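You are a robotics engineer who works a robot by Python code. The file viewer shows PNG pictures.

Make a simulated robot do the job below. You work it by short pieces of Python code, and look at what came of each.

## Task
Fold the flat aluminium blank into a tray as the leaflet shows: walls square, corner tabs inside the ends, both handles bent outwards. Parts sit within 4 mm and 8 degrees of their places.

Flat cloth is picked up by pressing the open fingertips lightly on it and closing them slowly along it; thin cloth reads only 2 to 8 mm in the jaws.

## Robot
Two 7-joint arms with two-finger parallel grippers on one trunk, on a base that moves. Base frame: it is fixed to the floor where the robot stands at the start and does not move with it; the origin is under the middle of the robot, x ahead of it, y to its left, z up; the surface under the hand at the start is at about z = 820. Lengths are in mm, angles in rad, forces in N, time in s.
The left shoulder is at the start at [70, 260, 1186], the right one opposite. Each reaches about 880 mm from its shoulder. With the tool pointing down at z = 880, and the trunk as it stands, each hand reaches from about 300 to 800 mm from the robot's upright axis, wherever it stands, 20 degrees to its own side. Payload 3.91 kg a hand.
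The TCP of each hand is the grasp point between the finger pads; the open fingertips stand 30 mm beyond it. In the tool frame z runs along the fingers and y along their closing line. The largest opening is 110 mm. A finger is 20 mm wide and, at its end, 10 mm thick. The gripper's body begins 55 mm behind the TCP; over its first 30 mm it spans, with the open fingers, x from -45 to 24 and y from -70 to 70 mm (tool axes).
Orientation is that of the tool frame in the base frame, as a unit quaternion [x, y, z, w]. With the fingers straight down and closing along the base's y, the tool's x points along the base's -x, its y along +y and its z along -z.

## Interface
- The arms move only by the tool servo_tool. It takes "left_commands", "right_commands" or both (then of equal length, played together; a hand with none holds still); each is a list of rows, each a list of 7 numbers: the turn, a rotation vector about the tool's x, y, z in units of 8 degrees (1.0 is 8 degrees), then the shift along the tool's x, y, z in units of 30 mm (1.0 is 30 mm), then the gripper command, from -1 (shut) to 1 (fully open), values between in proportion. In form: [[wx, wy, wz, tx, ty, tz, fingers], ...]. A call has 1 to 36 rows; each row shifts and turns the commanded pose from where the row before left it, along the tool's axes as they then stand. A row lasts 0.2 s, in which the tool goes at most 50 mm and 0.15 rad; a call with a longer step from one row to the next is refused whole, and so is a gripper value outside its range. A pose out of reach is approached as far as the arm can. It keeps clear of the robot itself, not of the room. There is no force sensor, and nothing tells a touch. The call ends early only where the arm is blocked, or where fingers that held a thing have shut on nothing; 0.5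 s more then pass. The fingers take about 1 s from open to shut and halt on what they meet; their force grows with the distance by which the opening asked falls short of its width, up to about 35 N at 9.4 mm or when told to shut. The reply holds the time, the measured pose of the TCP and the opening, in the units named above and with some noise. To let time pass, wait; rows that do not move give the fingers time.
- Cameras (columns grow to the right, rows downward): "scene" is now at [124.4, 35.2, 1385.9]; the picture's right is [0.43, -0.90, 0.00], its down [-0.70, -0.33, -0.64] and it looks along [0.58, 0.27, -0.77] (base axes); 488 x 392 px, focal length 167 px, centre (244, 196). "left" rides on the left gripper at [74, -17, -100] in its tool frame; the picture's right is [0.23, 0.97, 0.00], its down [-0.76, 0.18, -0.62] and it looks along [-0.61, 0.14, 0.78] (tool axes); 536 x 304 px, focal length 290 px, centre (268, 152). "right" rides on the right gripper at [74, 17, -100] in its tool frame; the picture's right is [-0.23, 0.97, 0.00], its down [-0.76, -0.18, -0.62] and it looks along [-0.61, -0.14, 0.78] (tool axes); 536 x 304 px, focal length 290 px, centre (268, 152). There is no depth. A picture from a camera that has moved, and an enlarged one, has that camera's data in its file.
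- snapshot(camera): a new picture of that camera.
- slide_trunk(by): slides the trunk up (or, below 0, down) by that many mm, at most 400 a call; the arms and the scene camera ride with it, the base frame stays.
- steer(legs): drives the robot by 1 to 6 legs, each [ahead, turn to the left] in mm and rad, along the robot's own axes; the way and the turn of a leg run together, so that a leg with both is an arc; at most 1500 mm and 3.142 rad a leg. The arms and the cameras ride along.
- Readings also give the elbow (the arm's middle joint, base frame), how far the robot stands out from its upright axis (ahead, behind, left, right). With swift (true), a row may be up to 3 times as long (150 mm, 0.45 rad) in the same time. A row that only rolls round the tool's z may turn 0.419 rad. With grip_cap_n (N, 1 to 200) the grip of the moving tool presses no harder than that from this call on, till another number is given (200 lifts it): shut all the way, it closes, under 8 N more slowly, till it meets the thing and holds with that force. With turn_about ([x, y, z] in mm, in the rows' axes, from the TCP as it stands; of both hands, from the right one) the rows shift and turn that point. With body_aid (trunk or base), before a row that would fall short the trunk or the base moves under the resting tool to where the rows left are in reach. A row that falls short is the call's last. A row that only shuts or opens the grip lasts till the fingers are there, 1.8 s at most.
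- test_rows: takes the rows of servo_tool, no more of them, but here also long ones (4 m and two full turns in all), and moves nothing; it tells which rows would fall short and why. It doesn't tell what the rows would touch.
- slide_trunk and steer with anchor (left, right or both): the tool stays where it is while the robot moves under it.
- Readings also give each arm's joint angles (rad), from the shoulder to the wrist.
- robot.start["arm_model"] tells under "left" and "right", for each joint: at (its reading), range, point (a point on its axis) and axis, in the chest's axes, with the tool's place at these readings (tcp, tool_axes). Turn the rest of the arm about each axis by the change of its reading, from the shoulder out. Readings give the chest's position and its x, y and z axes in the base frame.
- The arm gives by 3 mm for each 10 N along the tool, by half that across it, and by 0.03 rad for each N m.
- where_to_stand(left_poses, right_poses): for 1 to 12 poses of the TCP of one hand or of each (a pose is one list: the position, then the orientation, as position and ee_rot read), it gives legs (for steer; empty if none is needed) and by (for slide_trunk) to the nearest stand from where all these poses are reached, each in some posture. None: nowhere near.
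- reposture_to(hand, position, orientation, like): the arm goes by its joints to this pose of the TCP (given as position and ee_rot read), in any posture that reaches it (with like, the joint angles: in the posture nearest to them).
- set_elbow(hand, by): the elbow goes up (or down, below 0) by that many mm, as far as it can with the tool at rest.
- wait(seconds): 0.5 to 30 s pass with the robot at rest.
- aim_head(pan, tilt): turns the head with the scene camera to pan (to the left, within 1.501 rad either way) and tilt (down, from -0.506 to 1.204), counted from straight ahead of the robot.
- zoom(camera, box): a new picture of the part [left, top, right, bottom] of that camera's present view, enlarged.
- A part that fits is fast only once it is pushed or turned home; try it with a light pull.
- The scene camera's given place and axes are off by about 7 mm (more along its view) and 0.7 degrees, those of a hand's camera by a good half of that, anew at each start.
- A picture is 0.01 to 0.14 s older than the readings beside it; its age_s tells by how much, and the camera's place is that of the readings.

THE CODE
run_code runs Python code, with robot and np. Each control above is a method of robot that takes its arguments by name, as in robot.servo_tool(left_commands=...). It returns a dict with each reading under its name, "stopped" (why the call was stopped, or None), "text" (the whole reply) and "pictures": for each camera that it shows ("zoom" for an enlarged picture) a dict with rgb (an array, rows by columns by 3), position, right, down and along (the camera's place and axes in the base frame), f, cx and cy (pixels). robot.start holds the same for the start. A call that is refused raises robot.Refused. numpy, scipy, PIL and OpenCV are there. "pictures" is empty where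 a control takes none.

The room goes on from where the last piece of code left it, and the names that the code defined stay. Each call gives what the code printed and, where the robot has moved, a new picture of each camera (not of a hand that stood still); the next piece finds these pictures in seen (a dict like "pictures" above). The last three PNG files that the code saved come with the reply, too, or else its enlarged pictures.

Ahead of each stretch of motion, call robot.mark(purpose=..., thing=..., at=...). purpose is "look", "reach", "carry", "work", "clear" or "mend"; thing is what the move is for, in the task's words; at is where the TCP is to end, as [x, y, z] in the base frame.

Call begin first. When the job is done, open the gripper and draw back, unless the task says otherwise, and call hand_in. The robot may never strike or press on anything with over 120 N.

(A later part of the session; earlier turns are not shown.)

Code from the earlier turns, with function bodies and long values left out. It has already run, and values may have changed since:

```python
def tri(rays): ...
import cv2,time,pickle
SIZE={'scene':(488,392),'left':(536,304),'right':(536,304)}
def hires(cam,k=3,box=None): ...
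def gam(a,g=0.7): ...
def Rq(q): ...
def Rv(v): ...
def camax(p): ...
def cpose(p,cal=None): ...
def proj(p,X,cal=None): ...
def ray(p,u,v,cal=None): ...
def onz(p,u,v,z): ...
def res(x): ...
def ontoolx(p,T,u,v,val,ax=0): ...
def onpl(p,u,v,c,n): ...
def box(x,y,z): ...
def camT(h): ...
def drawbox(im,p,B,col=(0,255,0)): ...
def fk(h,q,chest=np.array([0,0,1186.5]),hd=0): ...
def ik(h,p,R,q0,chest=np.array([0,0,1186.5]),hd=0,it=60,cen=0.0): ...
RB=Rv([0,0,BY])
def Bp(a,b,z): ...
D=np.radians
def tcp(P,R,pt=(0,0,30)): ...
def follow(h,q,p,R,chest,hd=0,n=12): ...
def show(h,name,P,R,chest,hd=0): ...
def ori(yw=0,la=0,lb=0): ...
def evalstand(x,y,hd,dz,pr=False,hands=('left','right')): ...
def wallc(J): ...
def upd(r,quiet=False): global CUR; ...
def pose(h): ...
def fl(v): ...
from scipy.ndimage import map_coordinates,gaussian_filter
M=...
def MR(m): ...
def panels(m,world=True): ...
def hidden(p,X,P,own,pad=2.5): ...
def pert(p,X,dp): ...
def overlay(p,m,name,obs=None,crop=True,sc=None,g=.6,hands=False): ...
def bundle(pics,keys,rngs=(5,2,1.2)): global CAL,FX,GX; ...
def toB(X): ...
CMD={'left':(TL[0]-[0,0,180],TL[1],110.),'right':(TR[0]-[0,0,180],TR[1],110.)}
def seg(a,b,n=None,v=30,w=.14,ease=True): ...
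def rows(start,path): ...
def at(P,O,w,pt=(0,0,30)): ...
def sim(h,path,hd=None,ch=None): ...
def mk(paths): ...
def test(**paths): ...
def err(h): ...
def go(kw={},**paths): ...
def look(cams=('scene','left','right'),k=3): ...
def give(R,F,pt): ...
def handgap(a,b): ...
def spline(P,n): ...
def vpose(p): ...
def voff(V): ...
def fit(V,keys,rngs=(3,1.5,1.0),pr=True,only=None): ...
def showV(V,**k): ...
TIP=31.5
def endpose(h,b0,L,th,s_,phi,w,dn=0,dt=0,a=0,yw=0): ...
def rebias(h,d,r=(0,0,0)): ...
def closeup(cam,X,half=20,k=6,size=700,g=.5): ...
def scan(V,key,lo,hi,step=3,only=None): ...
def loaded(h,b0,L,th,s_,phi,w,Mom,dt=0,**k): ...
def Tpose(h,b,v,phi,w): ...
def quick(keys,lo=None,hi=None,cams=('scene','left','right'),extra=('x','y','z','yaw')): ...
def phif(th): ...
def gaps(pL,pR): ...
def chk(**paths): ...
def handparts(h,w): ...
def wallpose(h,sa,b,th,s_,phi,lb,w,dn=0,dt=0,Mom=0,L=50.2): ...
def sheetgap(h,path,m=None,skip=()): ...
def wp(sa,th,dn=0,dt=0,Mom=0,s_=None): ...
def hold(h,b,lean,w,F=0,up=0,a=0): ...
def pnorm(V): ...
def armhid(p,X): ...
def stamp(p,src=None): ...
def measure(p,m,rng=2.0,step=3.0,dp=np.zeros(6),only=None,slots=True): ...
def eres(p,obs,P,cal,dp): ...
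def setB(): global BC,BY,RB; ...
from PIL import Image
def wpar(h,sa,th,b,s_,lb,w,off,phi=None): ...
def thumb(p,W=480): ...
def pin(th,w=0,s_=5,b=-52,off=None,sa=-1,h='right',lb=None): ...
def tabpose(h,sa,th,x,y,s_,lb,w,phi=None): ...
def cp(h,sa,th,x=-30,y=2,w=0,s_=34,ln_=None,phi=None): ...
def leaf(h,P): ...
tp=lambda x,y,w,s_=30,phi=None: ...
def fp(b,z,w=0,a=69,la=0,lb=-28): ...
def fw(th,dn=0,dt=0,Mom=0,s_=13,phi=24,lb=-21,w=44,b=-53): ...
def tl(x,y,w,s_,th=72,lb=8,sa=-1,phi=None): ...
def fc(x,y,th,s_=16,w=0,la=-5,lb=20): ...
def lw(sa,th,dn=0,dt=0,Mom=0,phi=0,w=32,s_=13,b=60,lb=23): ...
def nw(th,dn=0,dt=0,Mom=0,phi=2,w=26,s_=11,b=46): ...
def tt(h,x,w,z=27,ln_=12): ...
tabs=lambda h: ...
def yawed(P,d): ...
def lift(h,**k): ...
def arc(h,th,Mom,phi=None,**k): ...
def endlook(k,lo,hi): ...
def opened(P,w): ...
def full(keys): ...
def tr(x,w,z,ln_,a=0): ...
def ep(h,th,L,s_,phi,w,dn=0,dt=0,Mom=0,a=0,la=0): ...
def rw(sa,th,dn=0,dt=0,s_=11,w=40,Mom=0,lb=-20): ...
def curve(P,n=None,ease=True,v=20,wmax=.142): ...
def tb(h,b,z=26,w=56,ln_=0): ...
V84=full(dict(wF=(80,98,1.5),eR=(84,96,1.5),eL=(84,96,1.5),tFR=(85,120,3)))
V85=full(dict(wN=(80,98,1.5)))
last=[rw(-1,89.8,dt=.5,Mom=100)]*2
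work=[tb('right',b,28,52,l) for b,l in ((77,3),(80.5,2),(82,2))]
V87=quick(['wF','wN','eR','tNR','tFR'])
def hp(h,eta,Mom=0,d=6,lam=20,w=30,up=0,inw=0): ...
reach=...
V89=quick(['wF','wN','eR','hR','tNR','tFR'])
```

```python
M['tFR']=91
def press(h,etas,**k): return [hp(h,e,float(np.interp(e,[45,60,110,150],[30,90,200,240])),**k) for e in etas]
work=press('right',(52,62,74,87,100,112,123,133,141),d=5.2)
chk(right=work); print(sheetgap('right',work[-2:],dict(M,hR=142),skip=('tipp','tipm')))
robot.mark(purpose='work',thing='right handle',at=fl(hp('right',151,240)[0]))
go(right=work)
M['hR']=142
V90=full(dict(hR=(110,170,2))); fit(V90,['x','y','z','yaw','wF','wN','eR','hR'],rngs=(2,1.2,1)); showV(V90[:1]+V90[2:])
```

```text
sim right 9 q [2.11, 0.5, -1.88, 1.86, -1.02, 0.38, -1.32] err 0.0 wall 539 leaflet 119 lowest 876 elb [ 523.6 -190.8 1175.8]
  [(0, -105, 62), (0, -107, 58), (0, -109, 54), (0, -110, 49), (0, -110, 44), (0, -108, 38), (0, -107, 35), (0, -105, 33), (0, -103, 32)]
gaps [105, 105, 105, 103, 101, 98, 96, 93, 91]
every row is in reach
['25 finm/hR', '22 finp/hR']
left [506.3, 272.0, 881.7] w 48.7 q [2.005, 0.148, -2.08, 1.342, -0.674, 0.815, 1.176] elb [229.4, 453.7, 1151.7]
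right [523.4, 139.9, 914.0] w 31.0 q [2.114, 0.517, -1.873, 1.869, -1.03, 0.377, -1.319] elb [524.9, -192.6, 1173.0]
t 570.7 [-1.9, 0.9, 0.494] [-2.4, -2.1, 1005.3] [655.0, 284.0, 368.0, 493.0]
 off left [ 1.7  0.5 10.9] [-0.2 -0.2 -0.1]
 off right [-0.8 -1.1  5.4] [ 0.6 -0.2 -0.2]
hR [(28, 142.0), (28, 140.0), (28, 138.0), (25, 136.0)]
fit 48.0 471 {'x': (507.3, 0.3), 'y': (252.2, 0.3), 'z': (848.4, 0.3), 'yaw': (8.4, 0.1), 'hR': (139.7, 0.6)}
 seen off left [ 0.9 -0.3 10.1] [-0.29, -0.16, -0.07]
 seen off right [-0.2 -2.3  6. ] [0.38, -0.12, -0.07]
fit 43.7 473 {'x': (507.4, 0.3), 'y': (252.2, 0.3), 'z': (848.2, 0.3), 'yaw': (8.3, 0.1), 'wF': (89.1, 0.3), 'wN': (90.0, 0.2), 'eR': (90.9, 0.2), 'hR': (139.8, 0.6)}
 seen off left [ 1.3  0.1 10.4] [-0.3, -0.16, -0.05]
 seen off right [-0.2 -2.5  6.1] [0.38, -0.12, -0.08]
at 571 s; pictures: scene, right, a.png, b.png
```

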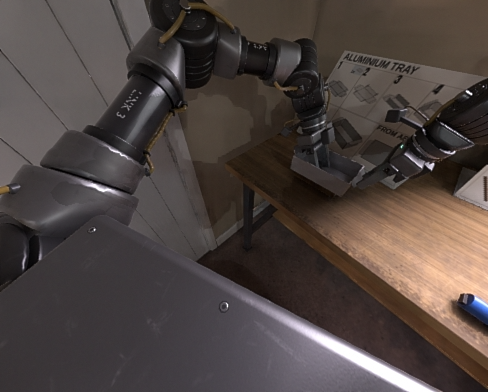

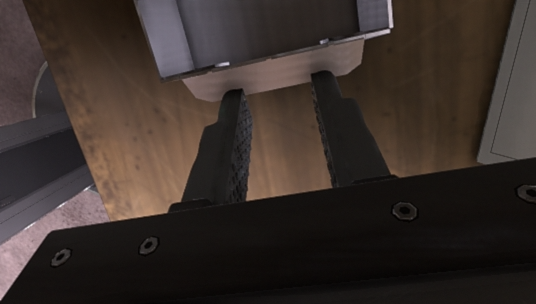

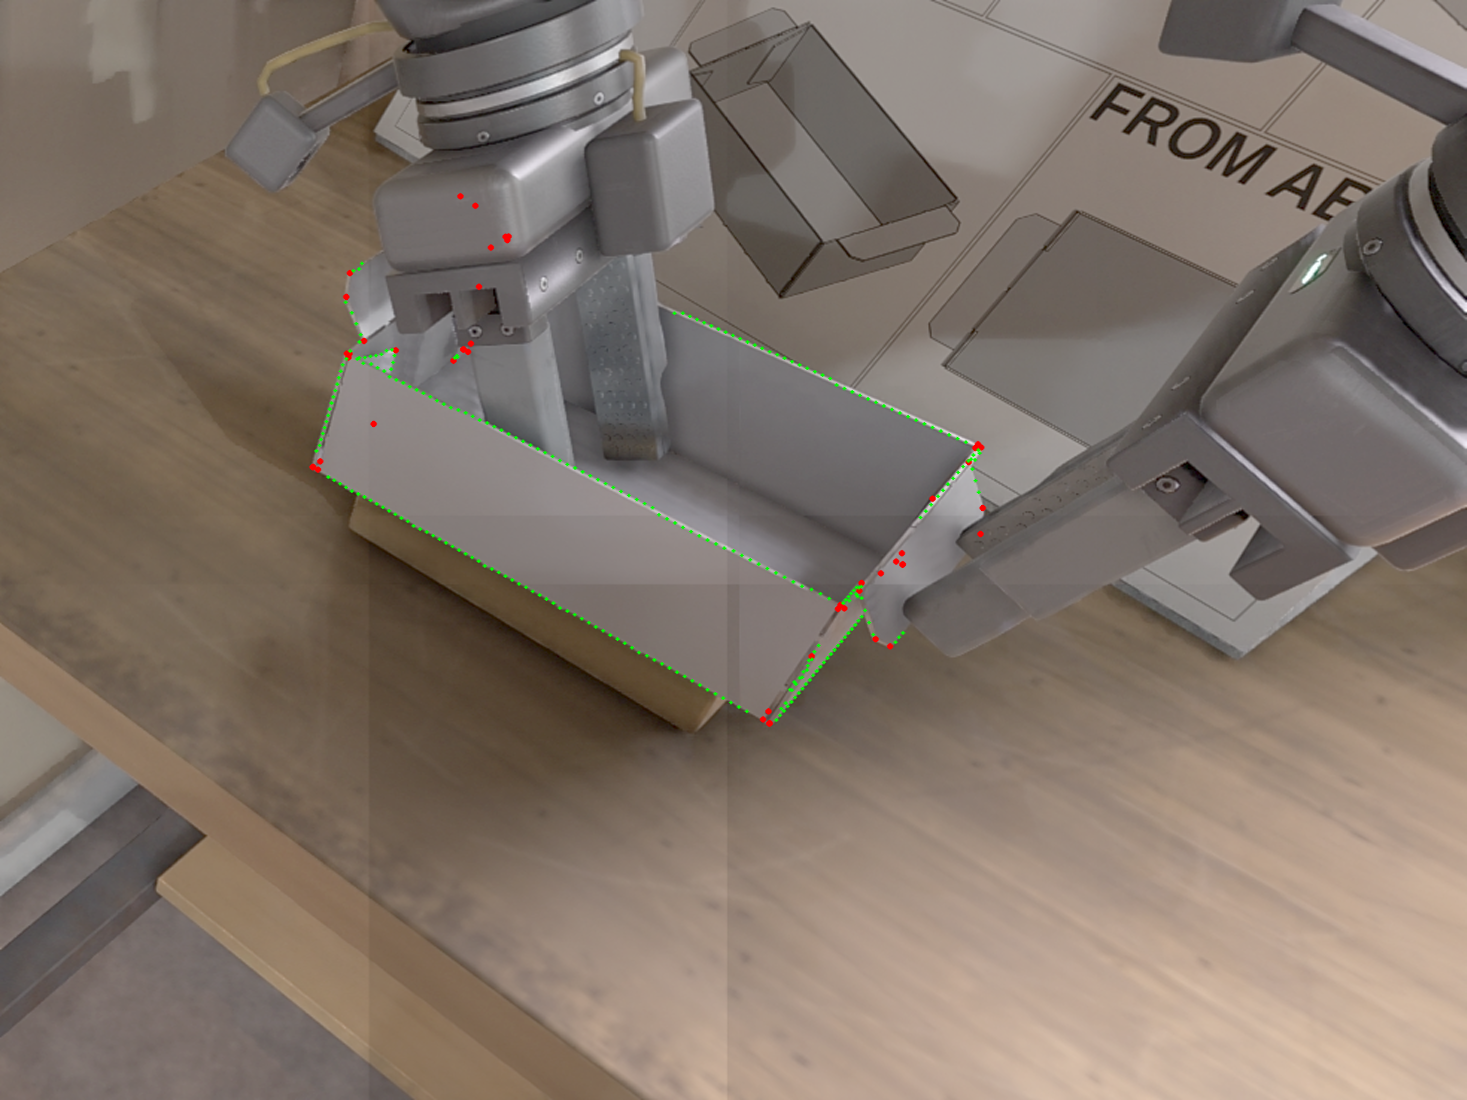

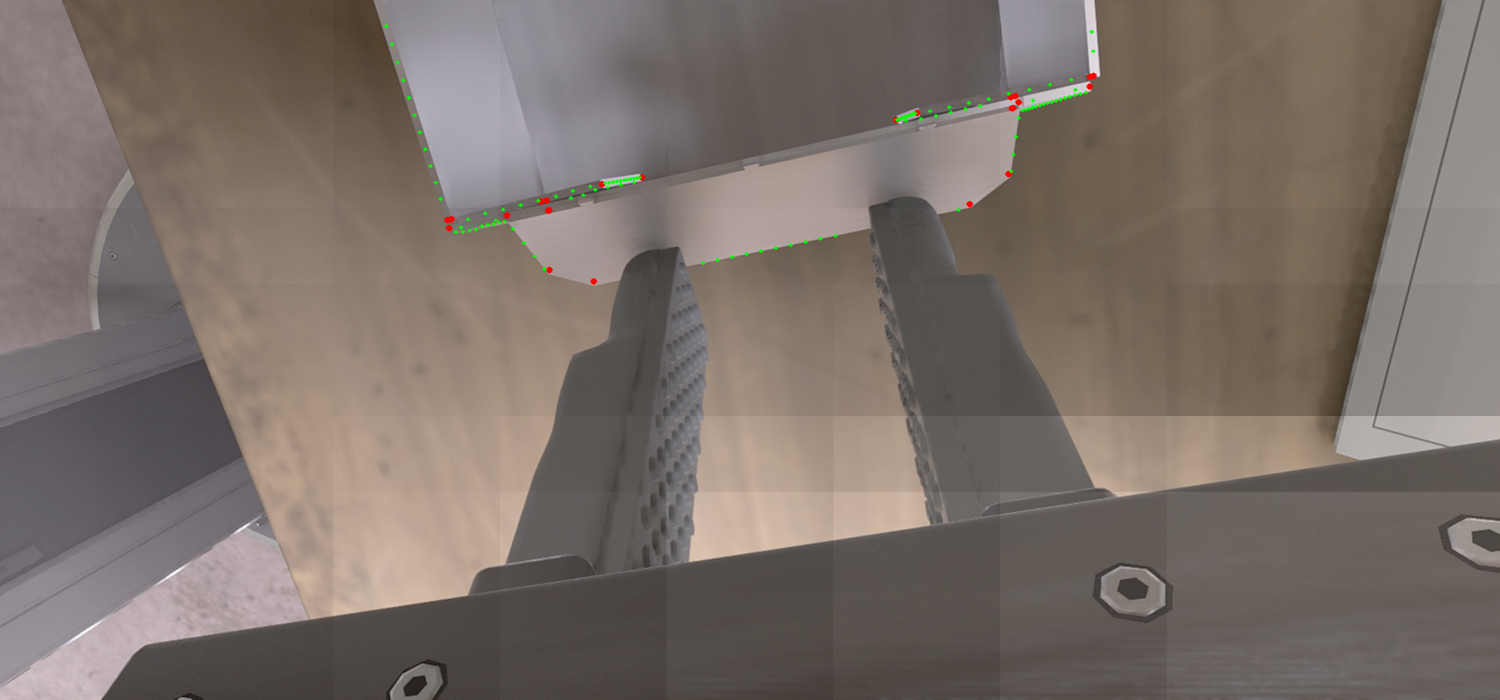

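```python
go(right=press('right',(148,154),d=5.2))
M['hR']=152
V91=full(dict(hR=(135,170,2))); fit(V91,['x','y','z','yaw','wF','wN','eR','hR'],rngs=(2,1.2,1))
upd(robot.wait(seconds=4),True)
V92=full(dict(hR=(135,170,2))); fit(V92,['x','y','z','yaw','wF','wN','eR','hR'],rngs=(2,1.2,1)); showV(V92[2:])
```

```text
left [506.3, 272.0, 881.7] w 48.7 q [2.007, 0.148, -2.082, 1.342, -0.674, 0.815, 1.175] elb [229.8, 452.3, 1151.4]
right [523.4, 140.2, 914.0] w 31.0 q [2.114, 0.51, -1.873, 1.864, -1.035, 0.379, -1.319] elb [524.2, -192.0, 1173.7]
t 571.3 [-1.9, 0.9, 0.494] [-1.8, -2.1, 1005.3] [654.0, 284.0, 367.0, 491.0]
 off left [ 1.7  0.5 10.9] [-0.  -0.2  0. ]
 off right [-0.7 -4.2  6.9] [ 0.2 -0.1 -0.1]
hR [(29, 143.0), (29, 141.0), (29, 139.0), (28, 137.0)]
fit 42.3 468 {'x': (507.4, 0.3), 'y': (252.5, 0.3), 'z': (847.8, 0.3), 'yaw': (8.3, 0.1), 'hR': (139.9, 0.5)}
 seen off left [ 1.4  0.5 10.1] [-0.03, -0.16, -0.04]
 seen off right [-0.3 -5.4  6.6] [0.28, -0.19, -0.17]
fit 42.9 470 {'x': (507.3, 0.3), 'y': (252.5, 0.3), 'z': (847.9, 0.3), 'yaw': (8.3, 0.1), 'wF': (89.2, 0.3), 'wN': (90.1, 0.2), 'eR': (90.9, 0.2), 'hR': (140.1, 0.6)}
 seen off left [ 1.3  0.5 10.1] [-0.03, -0.17, -0.04]
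 seen off right [-0.4 -5.4  6.6] [0.28, -0.19, -0.17]
hR [(30, 143.0), (30, 141.0), (29, 139.0), (28, 137.0)]
fit 43.5 471 {'x': (507.5, 0.3), 'y': (253.1, 0.3), 'z': (847.9, 0.3), 'yaw': (8.4, 0.1), 'hR': (139.9, 0.5)}
 seen off left [ 1.5  1.  10.2] [0.06, -0.17, 0.04]
 seen off right [ 0.2 -4.8  7. ] [0.21, -0.21, 0.01]
fit 43.0 475 {'x': (507.5, 0.3), 'y': (253.1, 0.3), 'z': (847.8, 0.3), 'yaw': (8.4, 0.1), 'wF': (89.1, 0.3), 'wN': (90.0, 0.2), 'eR': (90.9, 0.2), 'hR': (139.8, 0.6)}
 seen off left [ 1.6  1.  10.2] [0.05, -0.17, 0.04]
 seen off right [ 0.3 -4.8  7.1] [0.22, -0.21, 0.0]
at 575 s; pictures: scene, a.png
```

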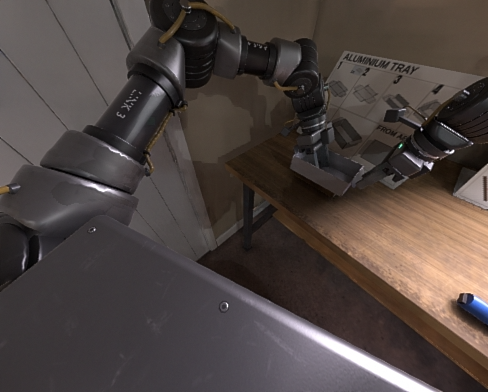

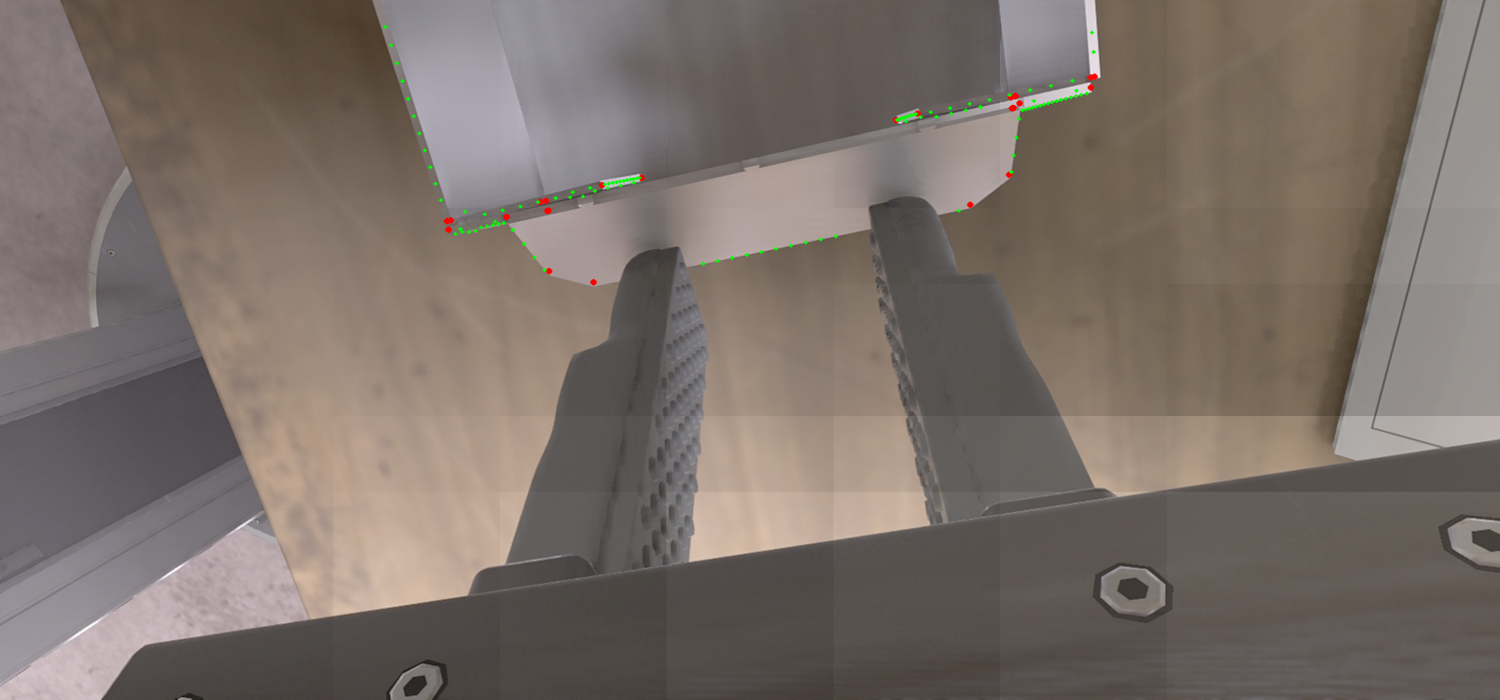

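```python
go(right=press('right',(149,145),d=5.2)); upd(robot.wait(seconds=15),True)
V93=quick(['hR','eR'])
back=[hp('right',e,m,d=5.2,inw=.6) for e,m in ((134,150),(122,110),(110,70),(98,35),(88,0))]+[hp('right',82,0,d=5.2,inw=1,up=2),hp('right',82,0,d=5.2,inw=2,up=9)]
chk(right=back); go(right=back)
M['hR']=84
V94=full(dict(hR=(70,105,2))); fit(V94,['x','y','z','yaw','wF','wN','eR','hR'],rngs=(2,1.2,1)); showV(V94[:1]+V94[2:])
```

```text
left [506.2, 272.4, 881.7] w 48.7 q [2.007, 0.147, -2.082, 1.342, -0.675, 0.813, 1.176] elb [229.8, 452.3, 1151.4]
right [523.8, 139.9, 914.4] w 31.0 q [2.114, 0.513, -1.873, 1.866, -1.033, 0.379, -1.319] elb [529.1, -193.8, 1174.3]
t 575.9 [-1.9, 0.9, 0.494] [-2.0, -1.2, 1006.0] [654.0, 284.0, 368.0, 492.0]
 off left [ 1.7  0.9 10.9] [-0.2 -0.2  0. ]
 off right [-0.4 -2.2  6.4] [ 0.2 -0.2 -0. ]
fit 40.9 482 {'x': (507.0, 0.3), 'y': (253.7, 0.3), 'z': (847.8, 0.3), 'yaw': (8.5, 0.1), 'hR': (140.1, 0.6), 'eR': (90.8, 0.2)}
 seen off left [ 1.   1.7 10.2] [-0.14, -0.12, 0.13]
 seen off right [-0.1 -1.9  5.8] [0.47, -0.14, -0.04]
sim right 7 q [2.16, 0.52, -1.86, 1.84, -1.06, 0.44, -1.34] err 0.0 wall 541 leaflet 119 lowest 878 elb [ 514.8 -201.4 1190. ]
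  [(0, -104, 34), (0, -107, 37), (0, -109, 41), (0, -110, 46), (0, -110, 51), (0, -110, 55), (0, -112, 61)]
gaps [94, 98, 100, 103, 105, 107, 111]
every row is in reach
left [506.1, 273.0, 881.7] w 48.7 q [2.007, 0.15, -2.079, 1.346, -0.674, 0.812, 1.18] elb [229.6, 453.4, 1153.6]
right [522.6, 133.4, 938.0] w 31.0 q [2.169, 0.525, -1.876, 1.859, -1.045, 0.436, -1.323] elb [518.2, -202.0, 1191.1]
t 592.8 [-1.9, 0.9, 0.494] [-0.9, -0.1, 1006.7] [655.0, 284.0, 370.0, 495.0]
 off left [ 1.6  1.6 10.9] [-0.3 -0.1  0.1]
 off right [-2.5  1.6 -0.2] [ 0.3 -0.1 -0.1]
hR [(32, 96.0), (32, 92.0), (32, 90.0), (32, 88.0)]
fit 46.1 469 {'x': (506.8, 0.3), 'y': (253.4, 0.3), 'z': (847.9, 0.3), 'yaw': (8.5, 0.1), 'hR': (86.5, 1.8)}
 seen off left [ 0.9  1.7 10.2] [-0.39, -0.05, 0.1]
 seen off right [-0.4  1.2  0.1] [0.13, 0.03, -0.08]
fit 43.2 466 {'x': (506.7, 0.3), 'y': (253.4, 0.3), 'z': (848.0, 0.3), 'yaw': (8.5, 0.1), 'wF': (89.3, 0.3), 'wN': (90.0, 0.2), 'eR': (90.9, 0.2), 'hR': (86.8, 2.0)}
 seen off left [ 0.8  1.6 10.3] [-0.37, -0.05, 0.1]
 seen off right [-0.5  1.2  0. ] [0.13, 0.03, -0.08]
at 593 s; pictures: scene, right, a.png, b.png
```

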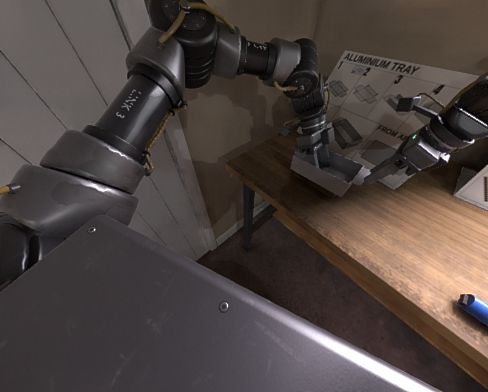

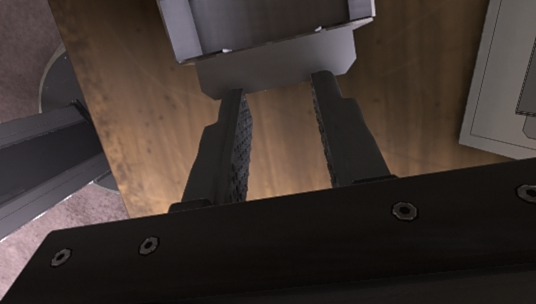

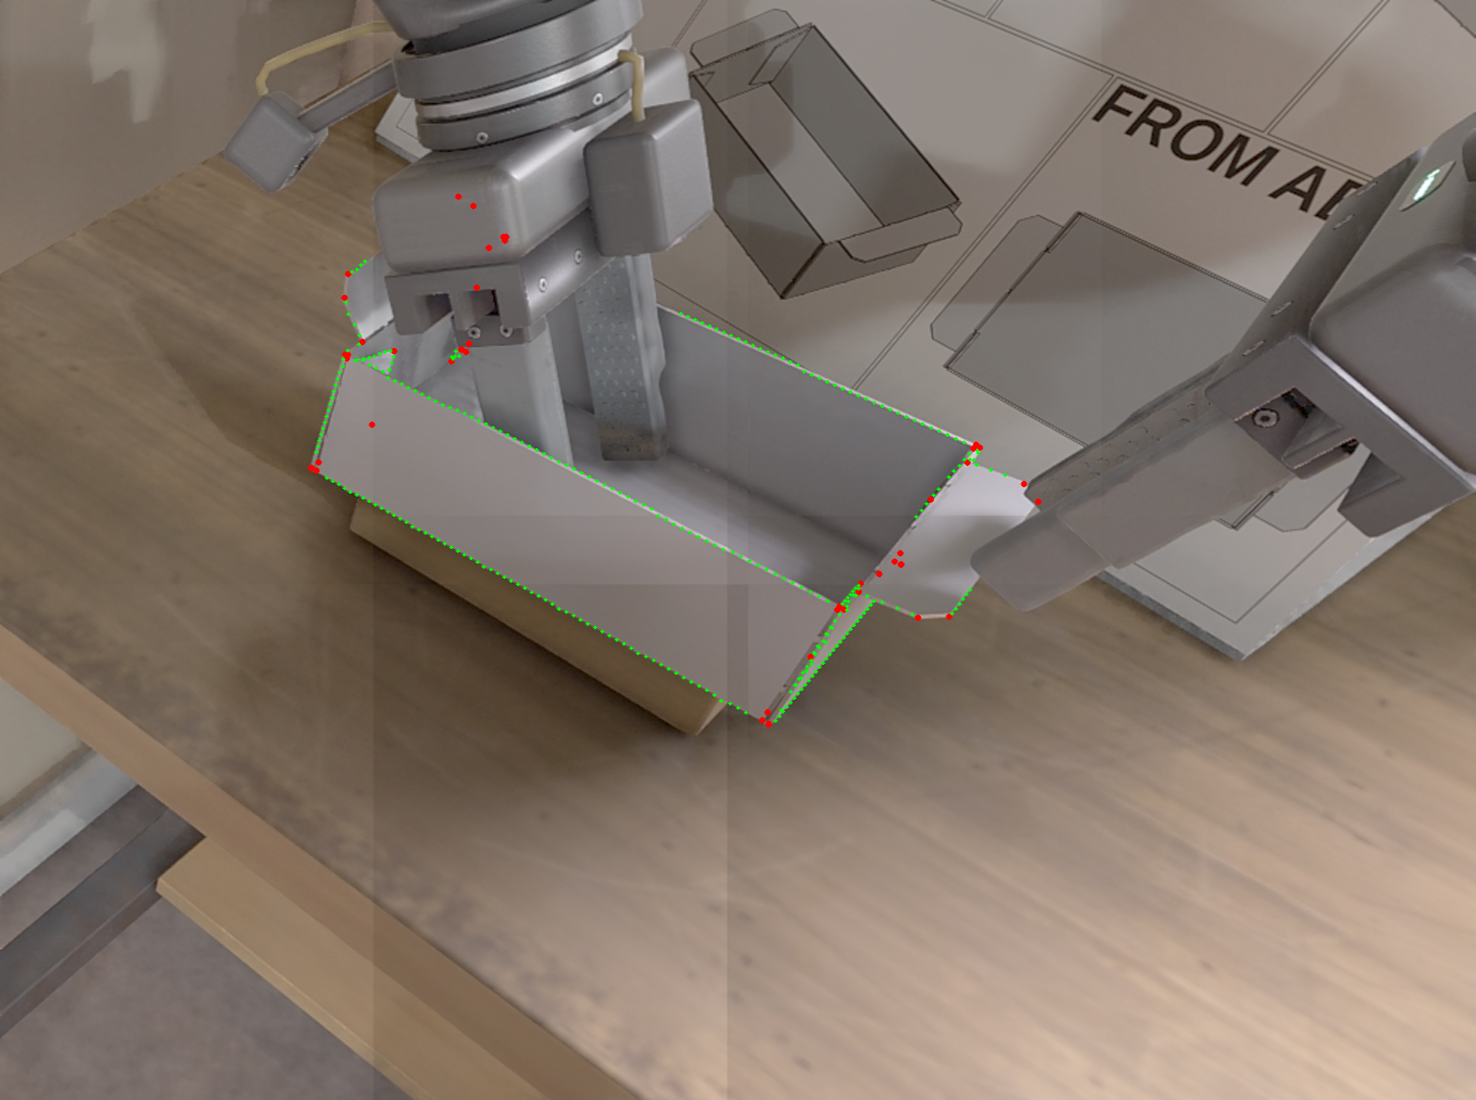

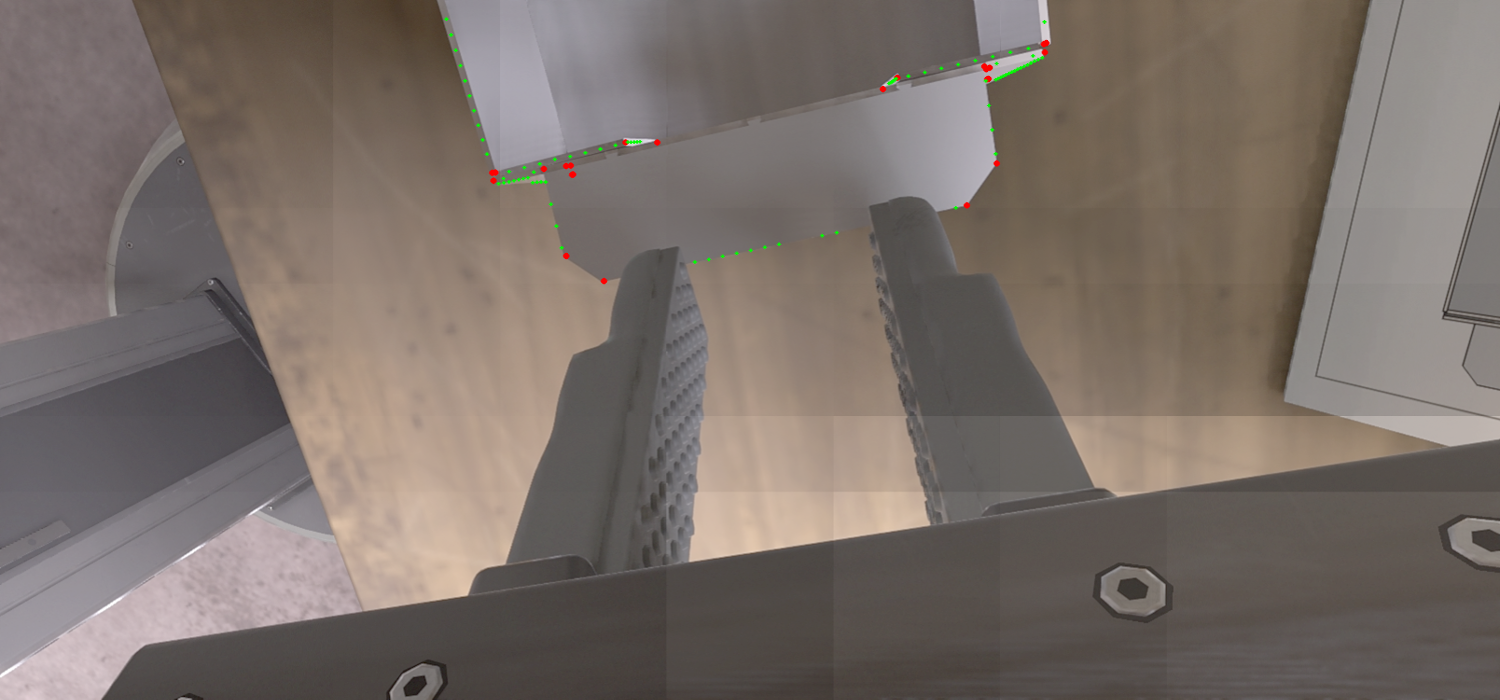

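```python
def avgzoom(cam,X,k=6,N=10):
    b=dict(robot.snapshot(camera=cam)['pictures'][cam],cam=cam); u=proj(b,X)[0]; W,H=SIZE[cam]; tw,th=W/k,H/k
    x=float(np.clip(u[0]-tw/2,0,W-tw)); y=float(np.clip(u[1]-th/2,0,H-th)); acc=0
    for i in range(N):
        p=robot.zoom(camera=cam,box=[x,y,x+tw,y+th])['pictures']['zoom']; acc=acc+np.asarray(p['rgb']).astype(float)
    q=dict(b); q.update(rgb=acc/N,f=p['f'],cx=p['cx'],cy=p['cy'],k=k); return q
def edgeline(p,A,B,r=.6,sign=0):
    ua,ub=proj(p,np.array([A,B])); L=np.linalg.norm(ub-ua); d=(ub-ua)/L; n=np.array([-d[1],d[0]]); o,Ax,k1,df=cpose(p); ppm=p['f']/((A-o)@Ax[:,2]); R=max(2,r*ppm)
    ts=np.linspace(0,L,int(L)); ss=np.arange(-R-3,R+3.01,.125); Q=ua-.5+ts[:,None,None]*d+ss[None,:,None]*n
    I=np.stack([map_coordinates(np.sqrt(p['rgb'][...,c]),[Q[...,1],Q[...,0]],order=3,mode='nearest') for c in range(3)])
    G=np.linalg.norm(gaussian_filter(I,(0,.7,3),order=(0,0,1)),axis=0); best=(0,0,0); tt_=(ts-L/2)
    for s0 in np.arange(-R,R+.01,.125):
        for m in np.arange(-.12,.1201,.002):
            v=map_coordinates(G,[np.arange(len(ts)),(s0+m*tt_-ss[0])*8],order=1).mean()
            if v>best[0]: best=(v,s0,m)
    return best+(L,ua,d,n)
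def slope(p,A,B,**k):
    """rise (deg) of the seen edge from A to B, assuming it stays in its upright plane"""
    v,s0,m,L,ua,d,n=edgeline(p,A,B,**k); C=(A+B)/2; hz=(B-A)*[1,1,0]; l=np.linalg.norm(B-A); hz/=np.linalg.norm(hz)
    an=np.arange(-25,25.01,.1); ms=[]
    for a_ in an:
        e=(hz*np.cos(D(a_))+[0,0,np.sin(D(a_))])*l/2; u=proj(p,np.array([C-e,C+e])); du=u[1]-u[0]; ms.append((du@n)/(du@d))
    ms=np.array(ms); i=np.abs(ms-m).argmin(); return dict(rise=round(float(an[i]),1),sens=round(float(np.degrees(abs(ms[260]-ms[250]))),2),px=round(L),off=round(float(s0),1),str=round(float(v*8),2))
def hslope(cam,k,N=10,name='a.png',zk=6):
    P=panels(M); V=P['h'+k]; ims=[]
    for nm,i,j in (('far',0,1),('near',5,4)):
        A=V[i]+(V[j]-V[i])*.14; B=V[i]+(V[j]-V[i])*.94; p=avgzoom(cam,(A+B)/2,zk,N)
        for dz in (.75,-.75): print(cam,k,nm,dz,slope(p,A+[0,0,dz],B+[0,0,dz]))
        u=proj(p,(A+B)/2)[0]; r=int(max(45,np.linalg.norm(np.diff(proj(p,np.array([A,B])),axis=0))*1.2)); a=cv2.getRectSubPix(np.sqrt(p['rgb']).astype(np.float32),(2*r,2*r),(float(u[0]),float(u[1])))
        lo,hi=np.percentile(a,[.2,99.8]); ims.append(cv2.resize(np.clip((a-lo)/(hi-lo)*255,0,255).astype(np.uint8),(640,640),interpolation=cv2.INTER_CUBIC))
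    Image.fromarray(np.hstack(ims)).save(name)
hslope('scene','R')
W=panels(M)['wN']; A=W[1]+(W[2]-W[1])*.75; B=W[1]+(W[2]-W[1])*.97; p=avgzoom('scene',(A+B)/2); print('wall',slope(p,A-RB[:,0]*.75,B-RB[:,0]*.75))
```

```text
scene R far 0.75 {'rise': 6.0, 'sens': 0.82, 'px': 33, 'off': 0.1, 'str': 3.81}
scene R far -0.75 {'rise': 11.3, 'sens': 0.81, 'px': 33, 'off': -2.0, 'str': 1.93}
scene R near 0.75 {'rise': 5.3, 'sens': 0.76, 'px': 35, 'off': 2.0, 'str': 2.02}
scene R near -0.75 {'rise': 5.9, 'sens': 0.75, 'px': 35, 'off': -0.4, 'str': 3.14}
wall {'rise': 0.0, 'sens': 0.77, 'px': 92, 'off': 0.4, 'str': 3.99}
at 593 s; pictures: a.png
```

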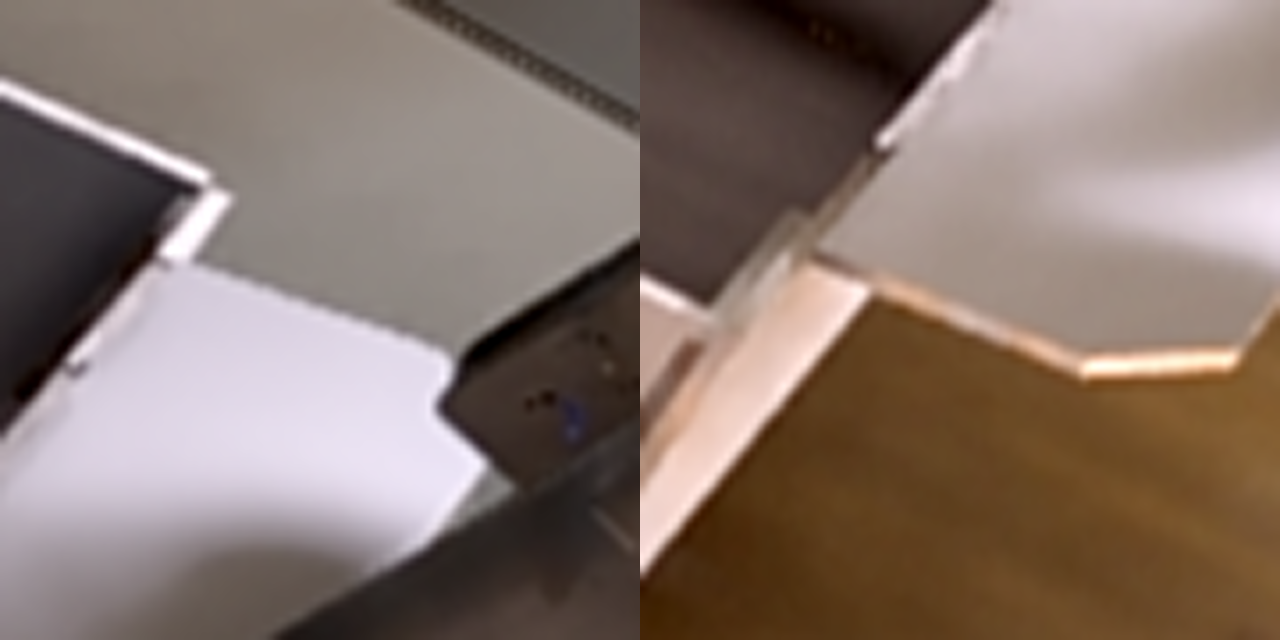

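```python
M['x'],M['y'],M['yaw']=506.9,253.4,8.48; setB(); M['hR']=85
reach=curve([CMD['right'],tb('right',92,62,30,15),tb('right',74,54,30,11),tb('right',76,38,30,10)],6)
work=[tb('right',b,38,30,10) for b in (80.5,83,83.8)]
chk(right=reach+work); print(sheetgap('right',reach))
robot.mark(purpose='work',thing='right end',at=fl(work[-1][0]))
go(right=reach+work)
V95=quick(['eR'],84,93); hslope('scene','R',6); showV(V95[2:])
```

```text
sim right 9 q [2.16, 0.28, -1.94, 1.67, -1.13, 0.51, -1.34] err 0.0 wall 465 leaflet 130 lowest 887 elb [ 498.1 -114.9 1203.9]
  [(0, -104, 65), (0, -92, 66), (0, -80, 66), (0, -68, 62), (0, -65, 51), (0, -66, 41), (0, -71, 41), (0, -73, 41), (0, -74, 41)]
gaps [105, 96, 82, 65, 51, 45, 49, 51, 52]
every row is in reach
['10 tipp/hR', '11 tipp/hR', '12 tipp/hR', '11 tipp/hR', '9 tipp/hR', '6 tipm/tNR']
left [506.1, 272.9, 881.7] w 48.7 q [2.007, 0.15, -2.079, 1.346, -0.674, 0.812, 1.18] elb [229.6, 453.4, 1153.6]
right [518.3, 175.6, 918.6] w 31.0 q [2.152, 0.288, -1.929, 1.672, -1.134, 0.504, -1.344] elb [501.6, -113.3, 1200.8]
t 595.0 [-1.9, 0.9, 0.494] [-0.9, -0.1, 1006.7] [655.0, 284.0, 370.0, 410.0]
 off left [ 1.6  1.5 10.9] [-0.3 -0.1  0.1]
 off right [-0.2  0.8 -0.8] [ 0.2 -0.   0.1]
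eR [(50, 93.0), (48, 90.0), (21, 87.0), (17, 84.0)]
fit 38.6 434 {'x': (507.4, 0.3), 'y': (253.4, 0.3), 'z': (847.8, 0.3), 'yaw': (8.6, 0.1), 'eR': (90.3, 0.2)}
 seen off left [ 1.5  1.7 10.1] [-0.41, -0.05, 0.12]
 seen off right [ 0.8  2.2 -0.2] [0.26, -0.06, -0.05]
scene R far 0.75 {'rise': 6.9, 'sens': 0.82, 'px': 33, 'off': 1.1, 'str': 3.21}
scene R far -0.75 {'rise': 6.9, 'sens': 0.82, 'px': 33, 'off': -1.9, 'str': 3.09}
scene R near 0.75 {'rise': 6.1, 'sens': 0.76, 'px': 35, 'off': 1.2, 'str': 4.86}
scene R near -0.75 {'rise': 6.1, 'sens': 0.76, 'px': 35, 'off': -1.8, 'str': 4.87}
at 595 s; pictures: scene, right, a.png
```

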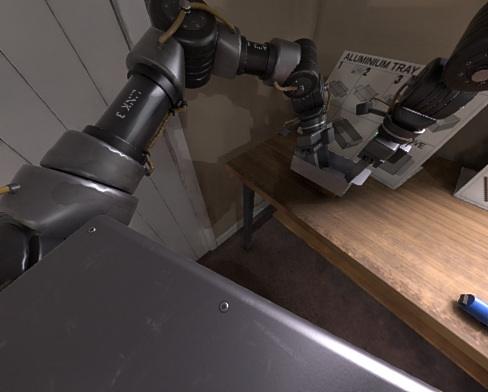

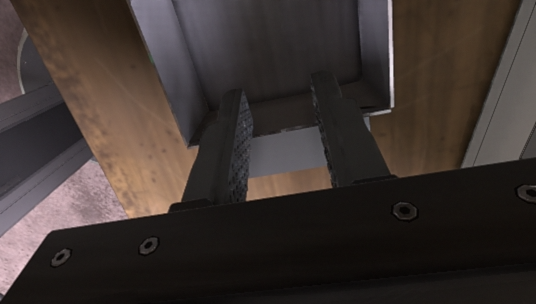

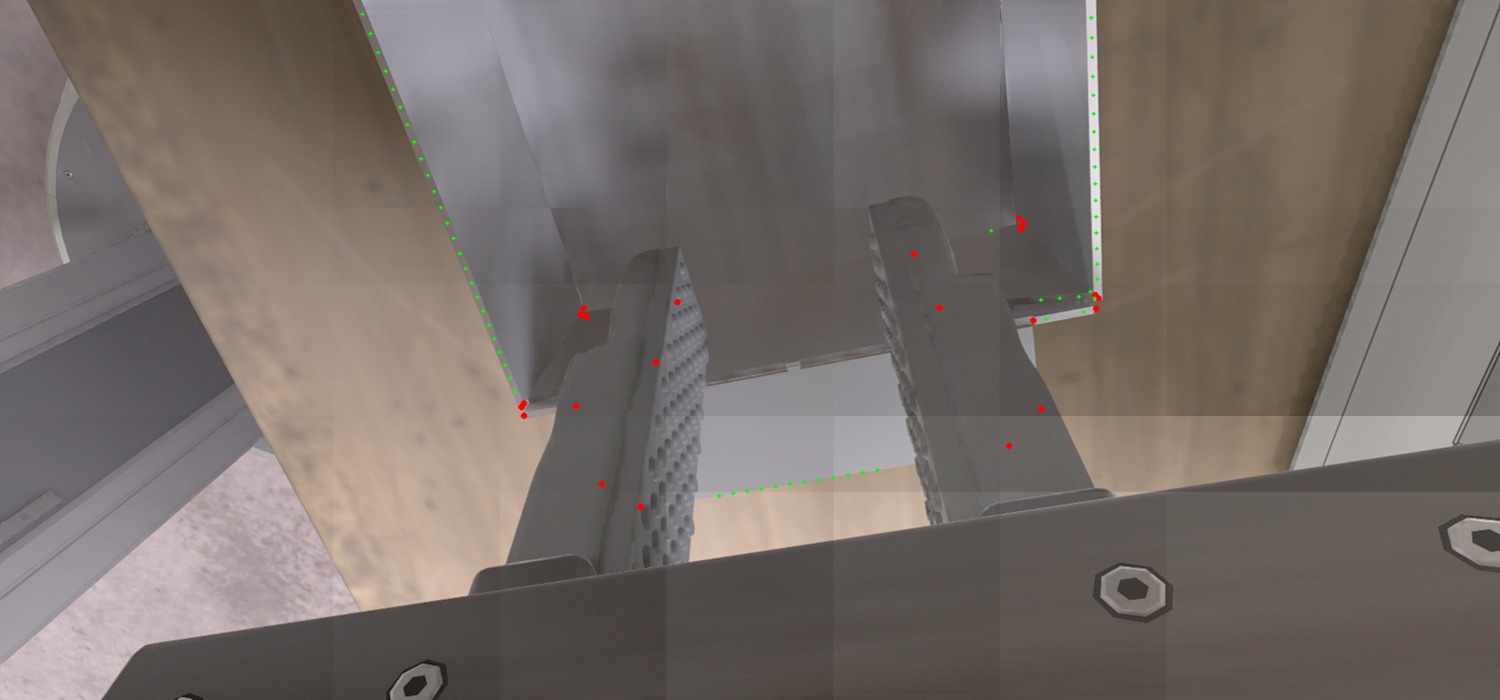

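```python
go(right=[tb('right',85.5,38,30,10)]*2)
M['eR']=88.5; M['hR']=84
V96=quick(['eR']); hslope('scene','R',6)
```

```text
left [506.1, 272.9, 881.7] w 48.7 q [2.007, 0.15, -2.079, 1.346, -0.674, 0.812, 1.18] elb [229.6, 453.4, 1153.6]
right [518.4, 174.8, 919.0] w 31.0 q [2.152, 0.291, -1.929, 1.677, -1.136, 0.503, -1.344] elb [502.5, -116.3, 1198.6]
t 595.5 [-1.9, 0.9, 0.494] [-0.9, -0.1, 1006.7] [655.0, 284.0, 370.0, 412.0]
 off left [ 1.6  1.5 10.9] [-0.3 -0.1  0.1]
 off right [-0.2  1.7 -0.4] [ 0.2 -0.   0.1]
fit 37.5 439 {'x': (507.0, 0.3), 'y': (253.4, 0.3), 'z': (847.7, 0.3), 'yaw': (8.6, 0.1), 'eR': (88.7, 0.2)}
 seen off left [1.1 1.7 9.8] [-0.4, -0.05, 0.09]
 seen off right [ 0.1  2.4 -0.4] [0.23, -0.02, 0.0]
scene R far 0.75 {'rise': 4.7, 'sens': 0.81, 'px': 33, 'off': 0.8, 'str': 3.42}
scene R far -0.75 {'rise': 6.0, 'sens': 0.81, 'px': 33, 'off': -2.0, 'str': 3.15}
scene R near 0.75 {'rise': 4.7, 'sens': 0.76, 'px': 35, 'off': 0.8, 'str': 5.71}
scene R near -0.75 {'rise': 4.7, 'sens': 0.75, 'px': 35, 'off': -2.0, 'str': 5.2}
at 596 s; pictures: scene, a.png
```

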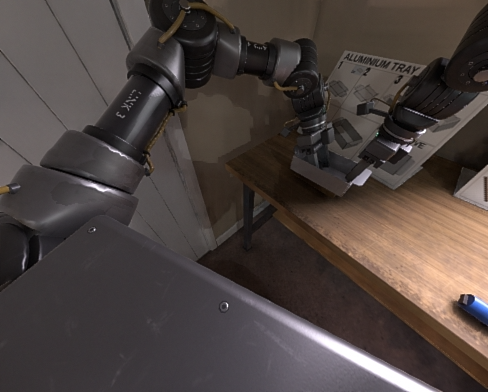

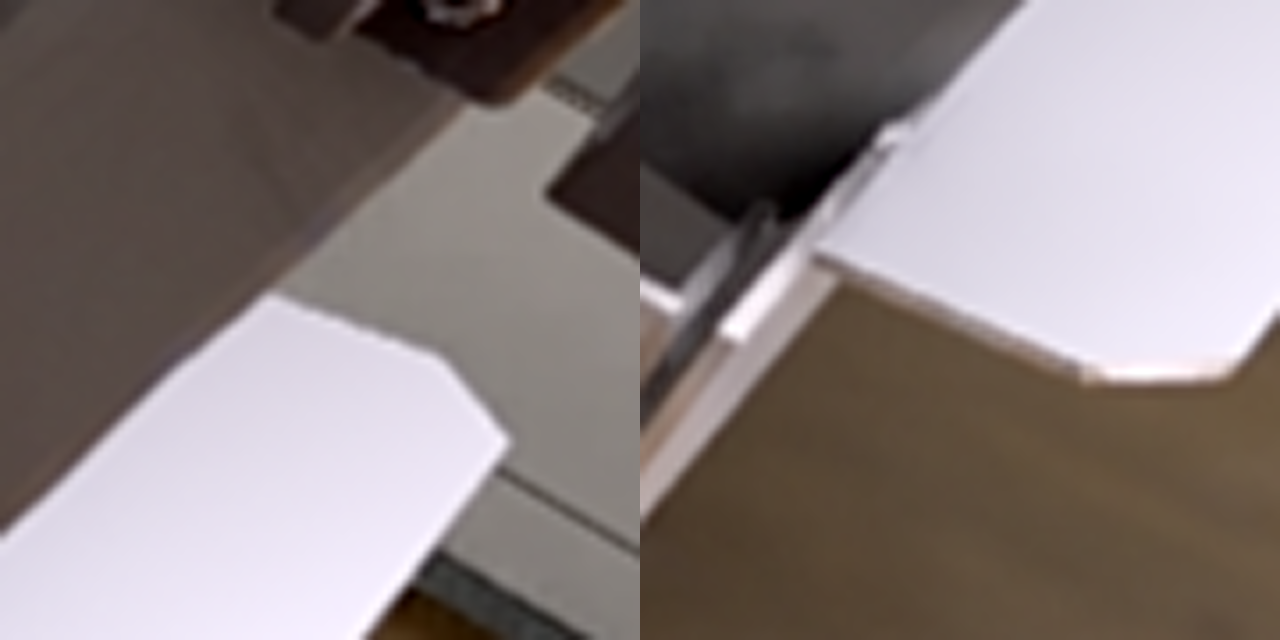

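```python
M['x'],M['y'],M['yaw']=507.0,253.4,8.52; setB()
R0_=hold('right',-18,-30,50,0,up=2,a=-1); R1_=hold('right',-18,-30,50,40,a=-1)
pR=curve([CMD['right'],tb('right',70,37,36,14),tb('right',38,25,46,25),hold('right',-20,-30,50,up=11,a=-1),R0_],8)+seg(R0_,R1_,3)
pL=[CMD['left']]+curve([CMD['left'],hold('left',14,29,49,up=7),tb('left',45,24,50,15),tb('left',71,28,52,5)],8)
print(chk(left=pL,right=pR)); print(sheetgap('left',pL,skip=('tipp','tipm'))); print(sheetgap('left',pL)); print(sheetgap('right',pR[:8],skip=('tipp','tipm')))
```

```text
sim left 9 q [2.22, -0.05, -2.31, 1.3, -0.86, 0.86, 1.09] err 0.0 wall 99 leaflet 115 lowest 839 elb [ 233.3  373.3 1216.8]
  [(0, 3, -4), (0, 4, 4), (0, 6, 13), (0, 14, 21), (0, 23, 25), (0, 32, 27), (0, 43, 29), (0, 53, 30), (0, 61, 30)]
sim right 11 q [1.94, 0.39, -1.84, 1.77, -0.85, 0.2, -1.3] err 0.1 wall 474 leaflet 111 lowest 839 elb [ 538.2 -139.  1130.7]
  [(0, -68, 41), (0, -57, 41), (0, -46, 38), (0, -36, 33), (0, -25, 28), (-1, -17, 23), (-1, -12, 16), (-1, -10, 9), (-1, -10, 5), (-1, -10, 0), (-1, -9, -4)]
gaps [56, 50, 40, 32, 29, 26, 22, 20, 20, 19, 19]
every row is in reach
19
['9 rail/wF', '10 finp/wF', '10 finm/wN', '10 finm/wN', '10 finm/wN', '10 finm/wN', '11 finm/wN', '12 finm/wN', '13 finm/wN']
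['0 tipp/base', '0 tipp/base', '8 tipp/base', '10 finm/wN', '10 finm/wN', '10 finm/wN', '11 finm/wN', '12 finm/wN', '6 tipm/tNL']
['18 finp/eR', '20 finp/eR', '19 finm/wN', '15 finm/wN', '11 finm/wN', '9 finm/wN', '9 finm/wN', '9 finm/wN']
at 596 s; pictures: scene
```

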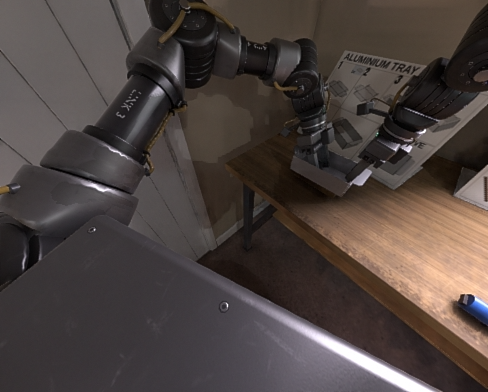

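```python
robot.mark(purpose='reach',thing='tray floor and left corner tabs',at=fl(pL[-1][0]))
go(left=pL,right=pR)
V97=quick(['wF','wN','eL','hL','tNL','tFL'])
work=[tb('left',b,28,52,l) for b,l in ((76,4),(80,3),(81.7,2))]
assert chk(left=work)>12
robot.mark(purpose='work',thing='left corner tabs',at=fl(work[-1][0]))
go(left=work)
M['tNL']=M['tFL']=92
V98=quick(['wF','wN','eL','hL','tNL','tFL']); showV(V98[:2])
```

```text
left [497.6, 315.0, 909.2] w 52.2 q [2.206, -0.063, -2.309, 1.279, -0.883, 0.867, 1.079] elb [235.6, 372.1, 1211.9]
right [510.4, 229.7, 881.9] w 49.9 q [1.963, 0.401, -1.843, 1.773, -0.846, 0.216, -1.29] elb [535.6, -137.6, 1135.5]
t 597.9 [-1.9, 0.9, 0.494] [-0.5, -1.5, 1007.0] [652.0, 284.0, 324.0, 450.0]
 off left [-0.2 -1.5  0.3] [0.1 0.2 0.2]
 off right [ 0.9  0.5 11.1] [ 0.6 -0.1  0. ]
fit 22.5 496 {'x': (506.8, 0.4), 'y': (253.0, 0.3), 'z': (847.9, 0.3), 'yaw': (8.4, 0.1), 'wF': (89.0, 0.3), 'wN': (90.0, 0.2), 'eL': (91.1, 0.3), 'hL': (42.4, 0.8), 'tNL': (103.4, 1.5), 'tFL': (101.1, 1.4)}
 seen off left [ 0.3 -0.9 -0.9] [0.2, 0.23, 0.1]
 seen off right [ 1.5  0.3 11.2] [0.59, -0.11, -0.11]
sim left 3 q [2.22, -0.07, -2.34, 1.29, -0.9, 0.85, 1.06] err 0.1 wall 185 leaflet 145 lowest 877 elb [ 234.9  365.7 1218.5]
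  [(0, 66, 30), (0, 70, 30), (0, 72, 30)]
gaps [24, 25, 24]
every row is in reach
left [496.9, 325.0, 908.4] w 52.2 q [2.199, -0.075, -2.293, 1.255, -0.972, 0.85, 1.016] elb [239.7, 366.6, 1211.8]
right [510.4, 229.8, 881.8] w 49.9 q [1.965, 0.403, -1.841, 1.773, -0.846, 0.218, -1.288] elb [538.8, -138.6, 1137.6]
t 599.0 [-1.9, 0.9, 0.494] [-1.4, -0.9, 1005.8] [653.0, 284.0, 323.0, 450.0]
 off left [ 0.6 -0.5 -0.1] [-0.1  0.3  0.1]
 off right [ 0.9  0.6 11. ] [ 0.7 -0.2  0. ]
fit 18.6 476 {'x': (507.0, 0.4), 'y': (253.1, 0.3), 'z': (847.7, 0.4), 'yaw': (8.4, 0.1), 'wF': (88.7, 0.3), 'wN': (89.9, 0.2), 'eL': (90.8, 0.3), 'hL': (41.7, 0.8), 'tNL': (92.8, 3.9), 'tFL': (95.5, 1.6)}
 seen off left [ 0.1 -1.9 -0.9] [-0.05, 0.19, 0.18]
 seen off right [ 1.8  0.4 11.1] [0.66, -0.1, -0.12]
at 599 s; pictures: scene, right, left, a.png, b.png
```

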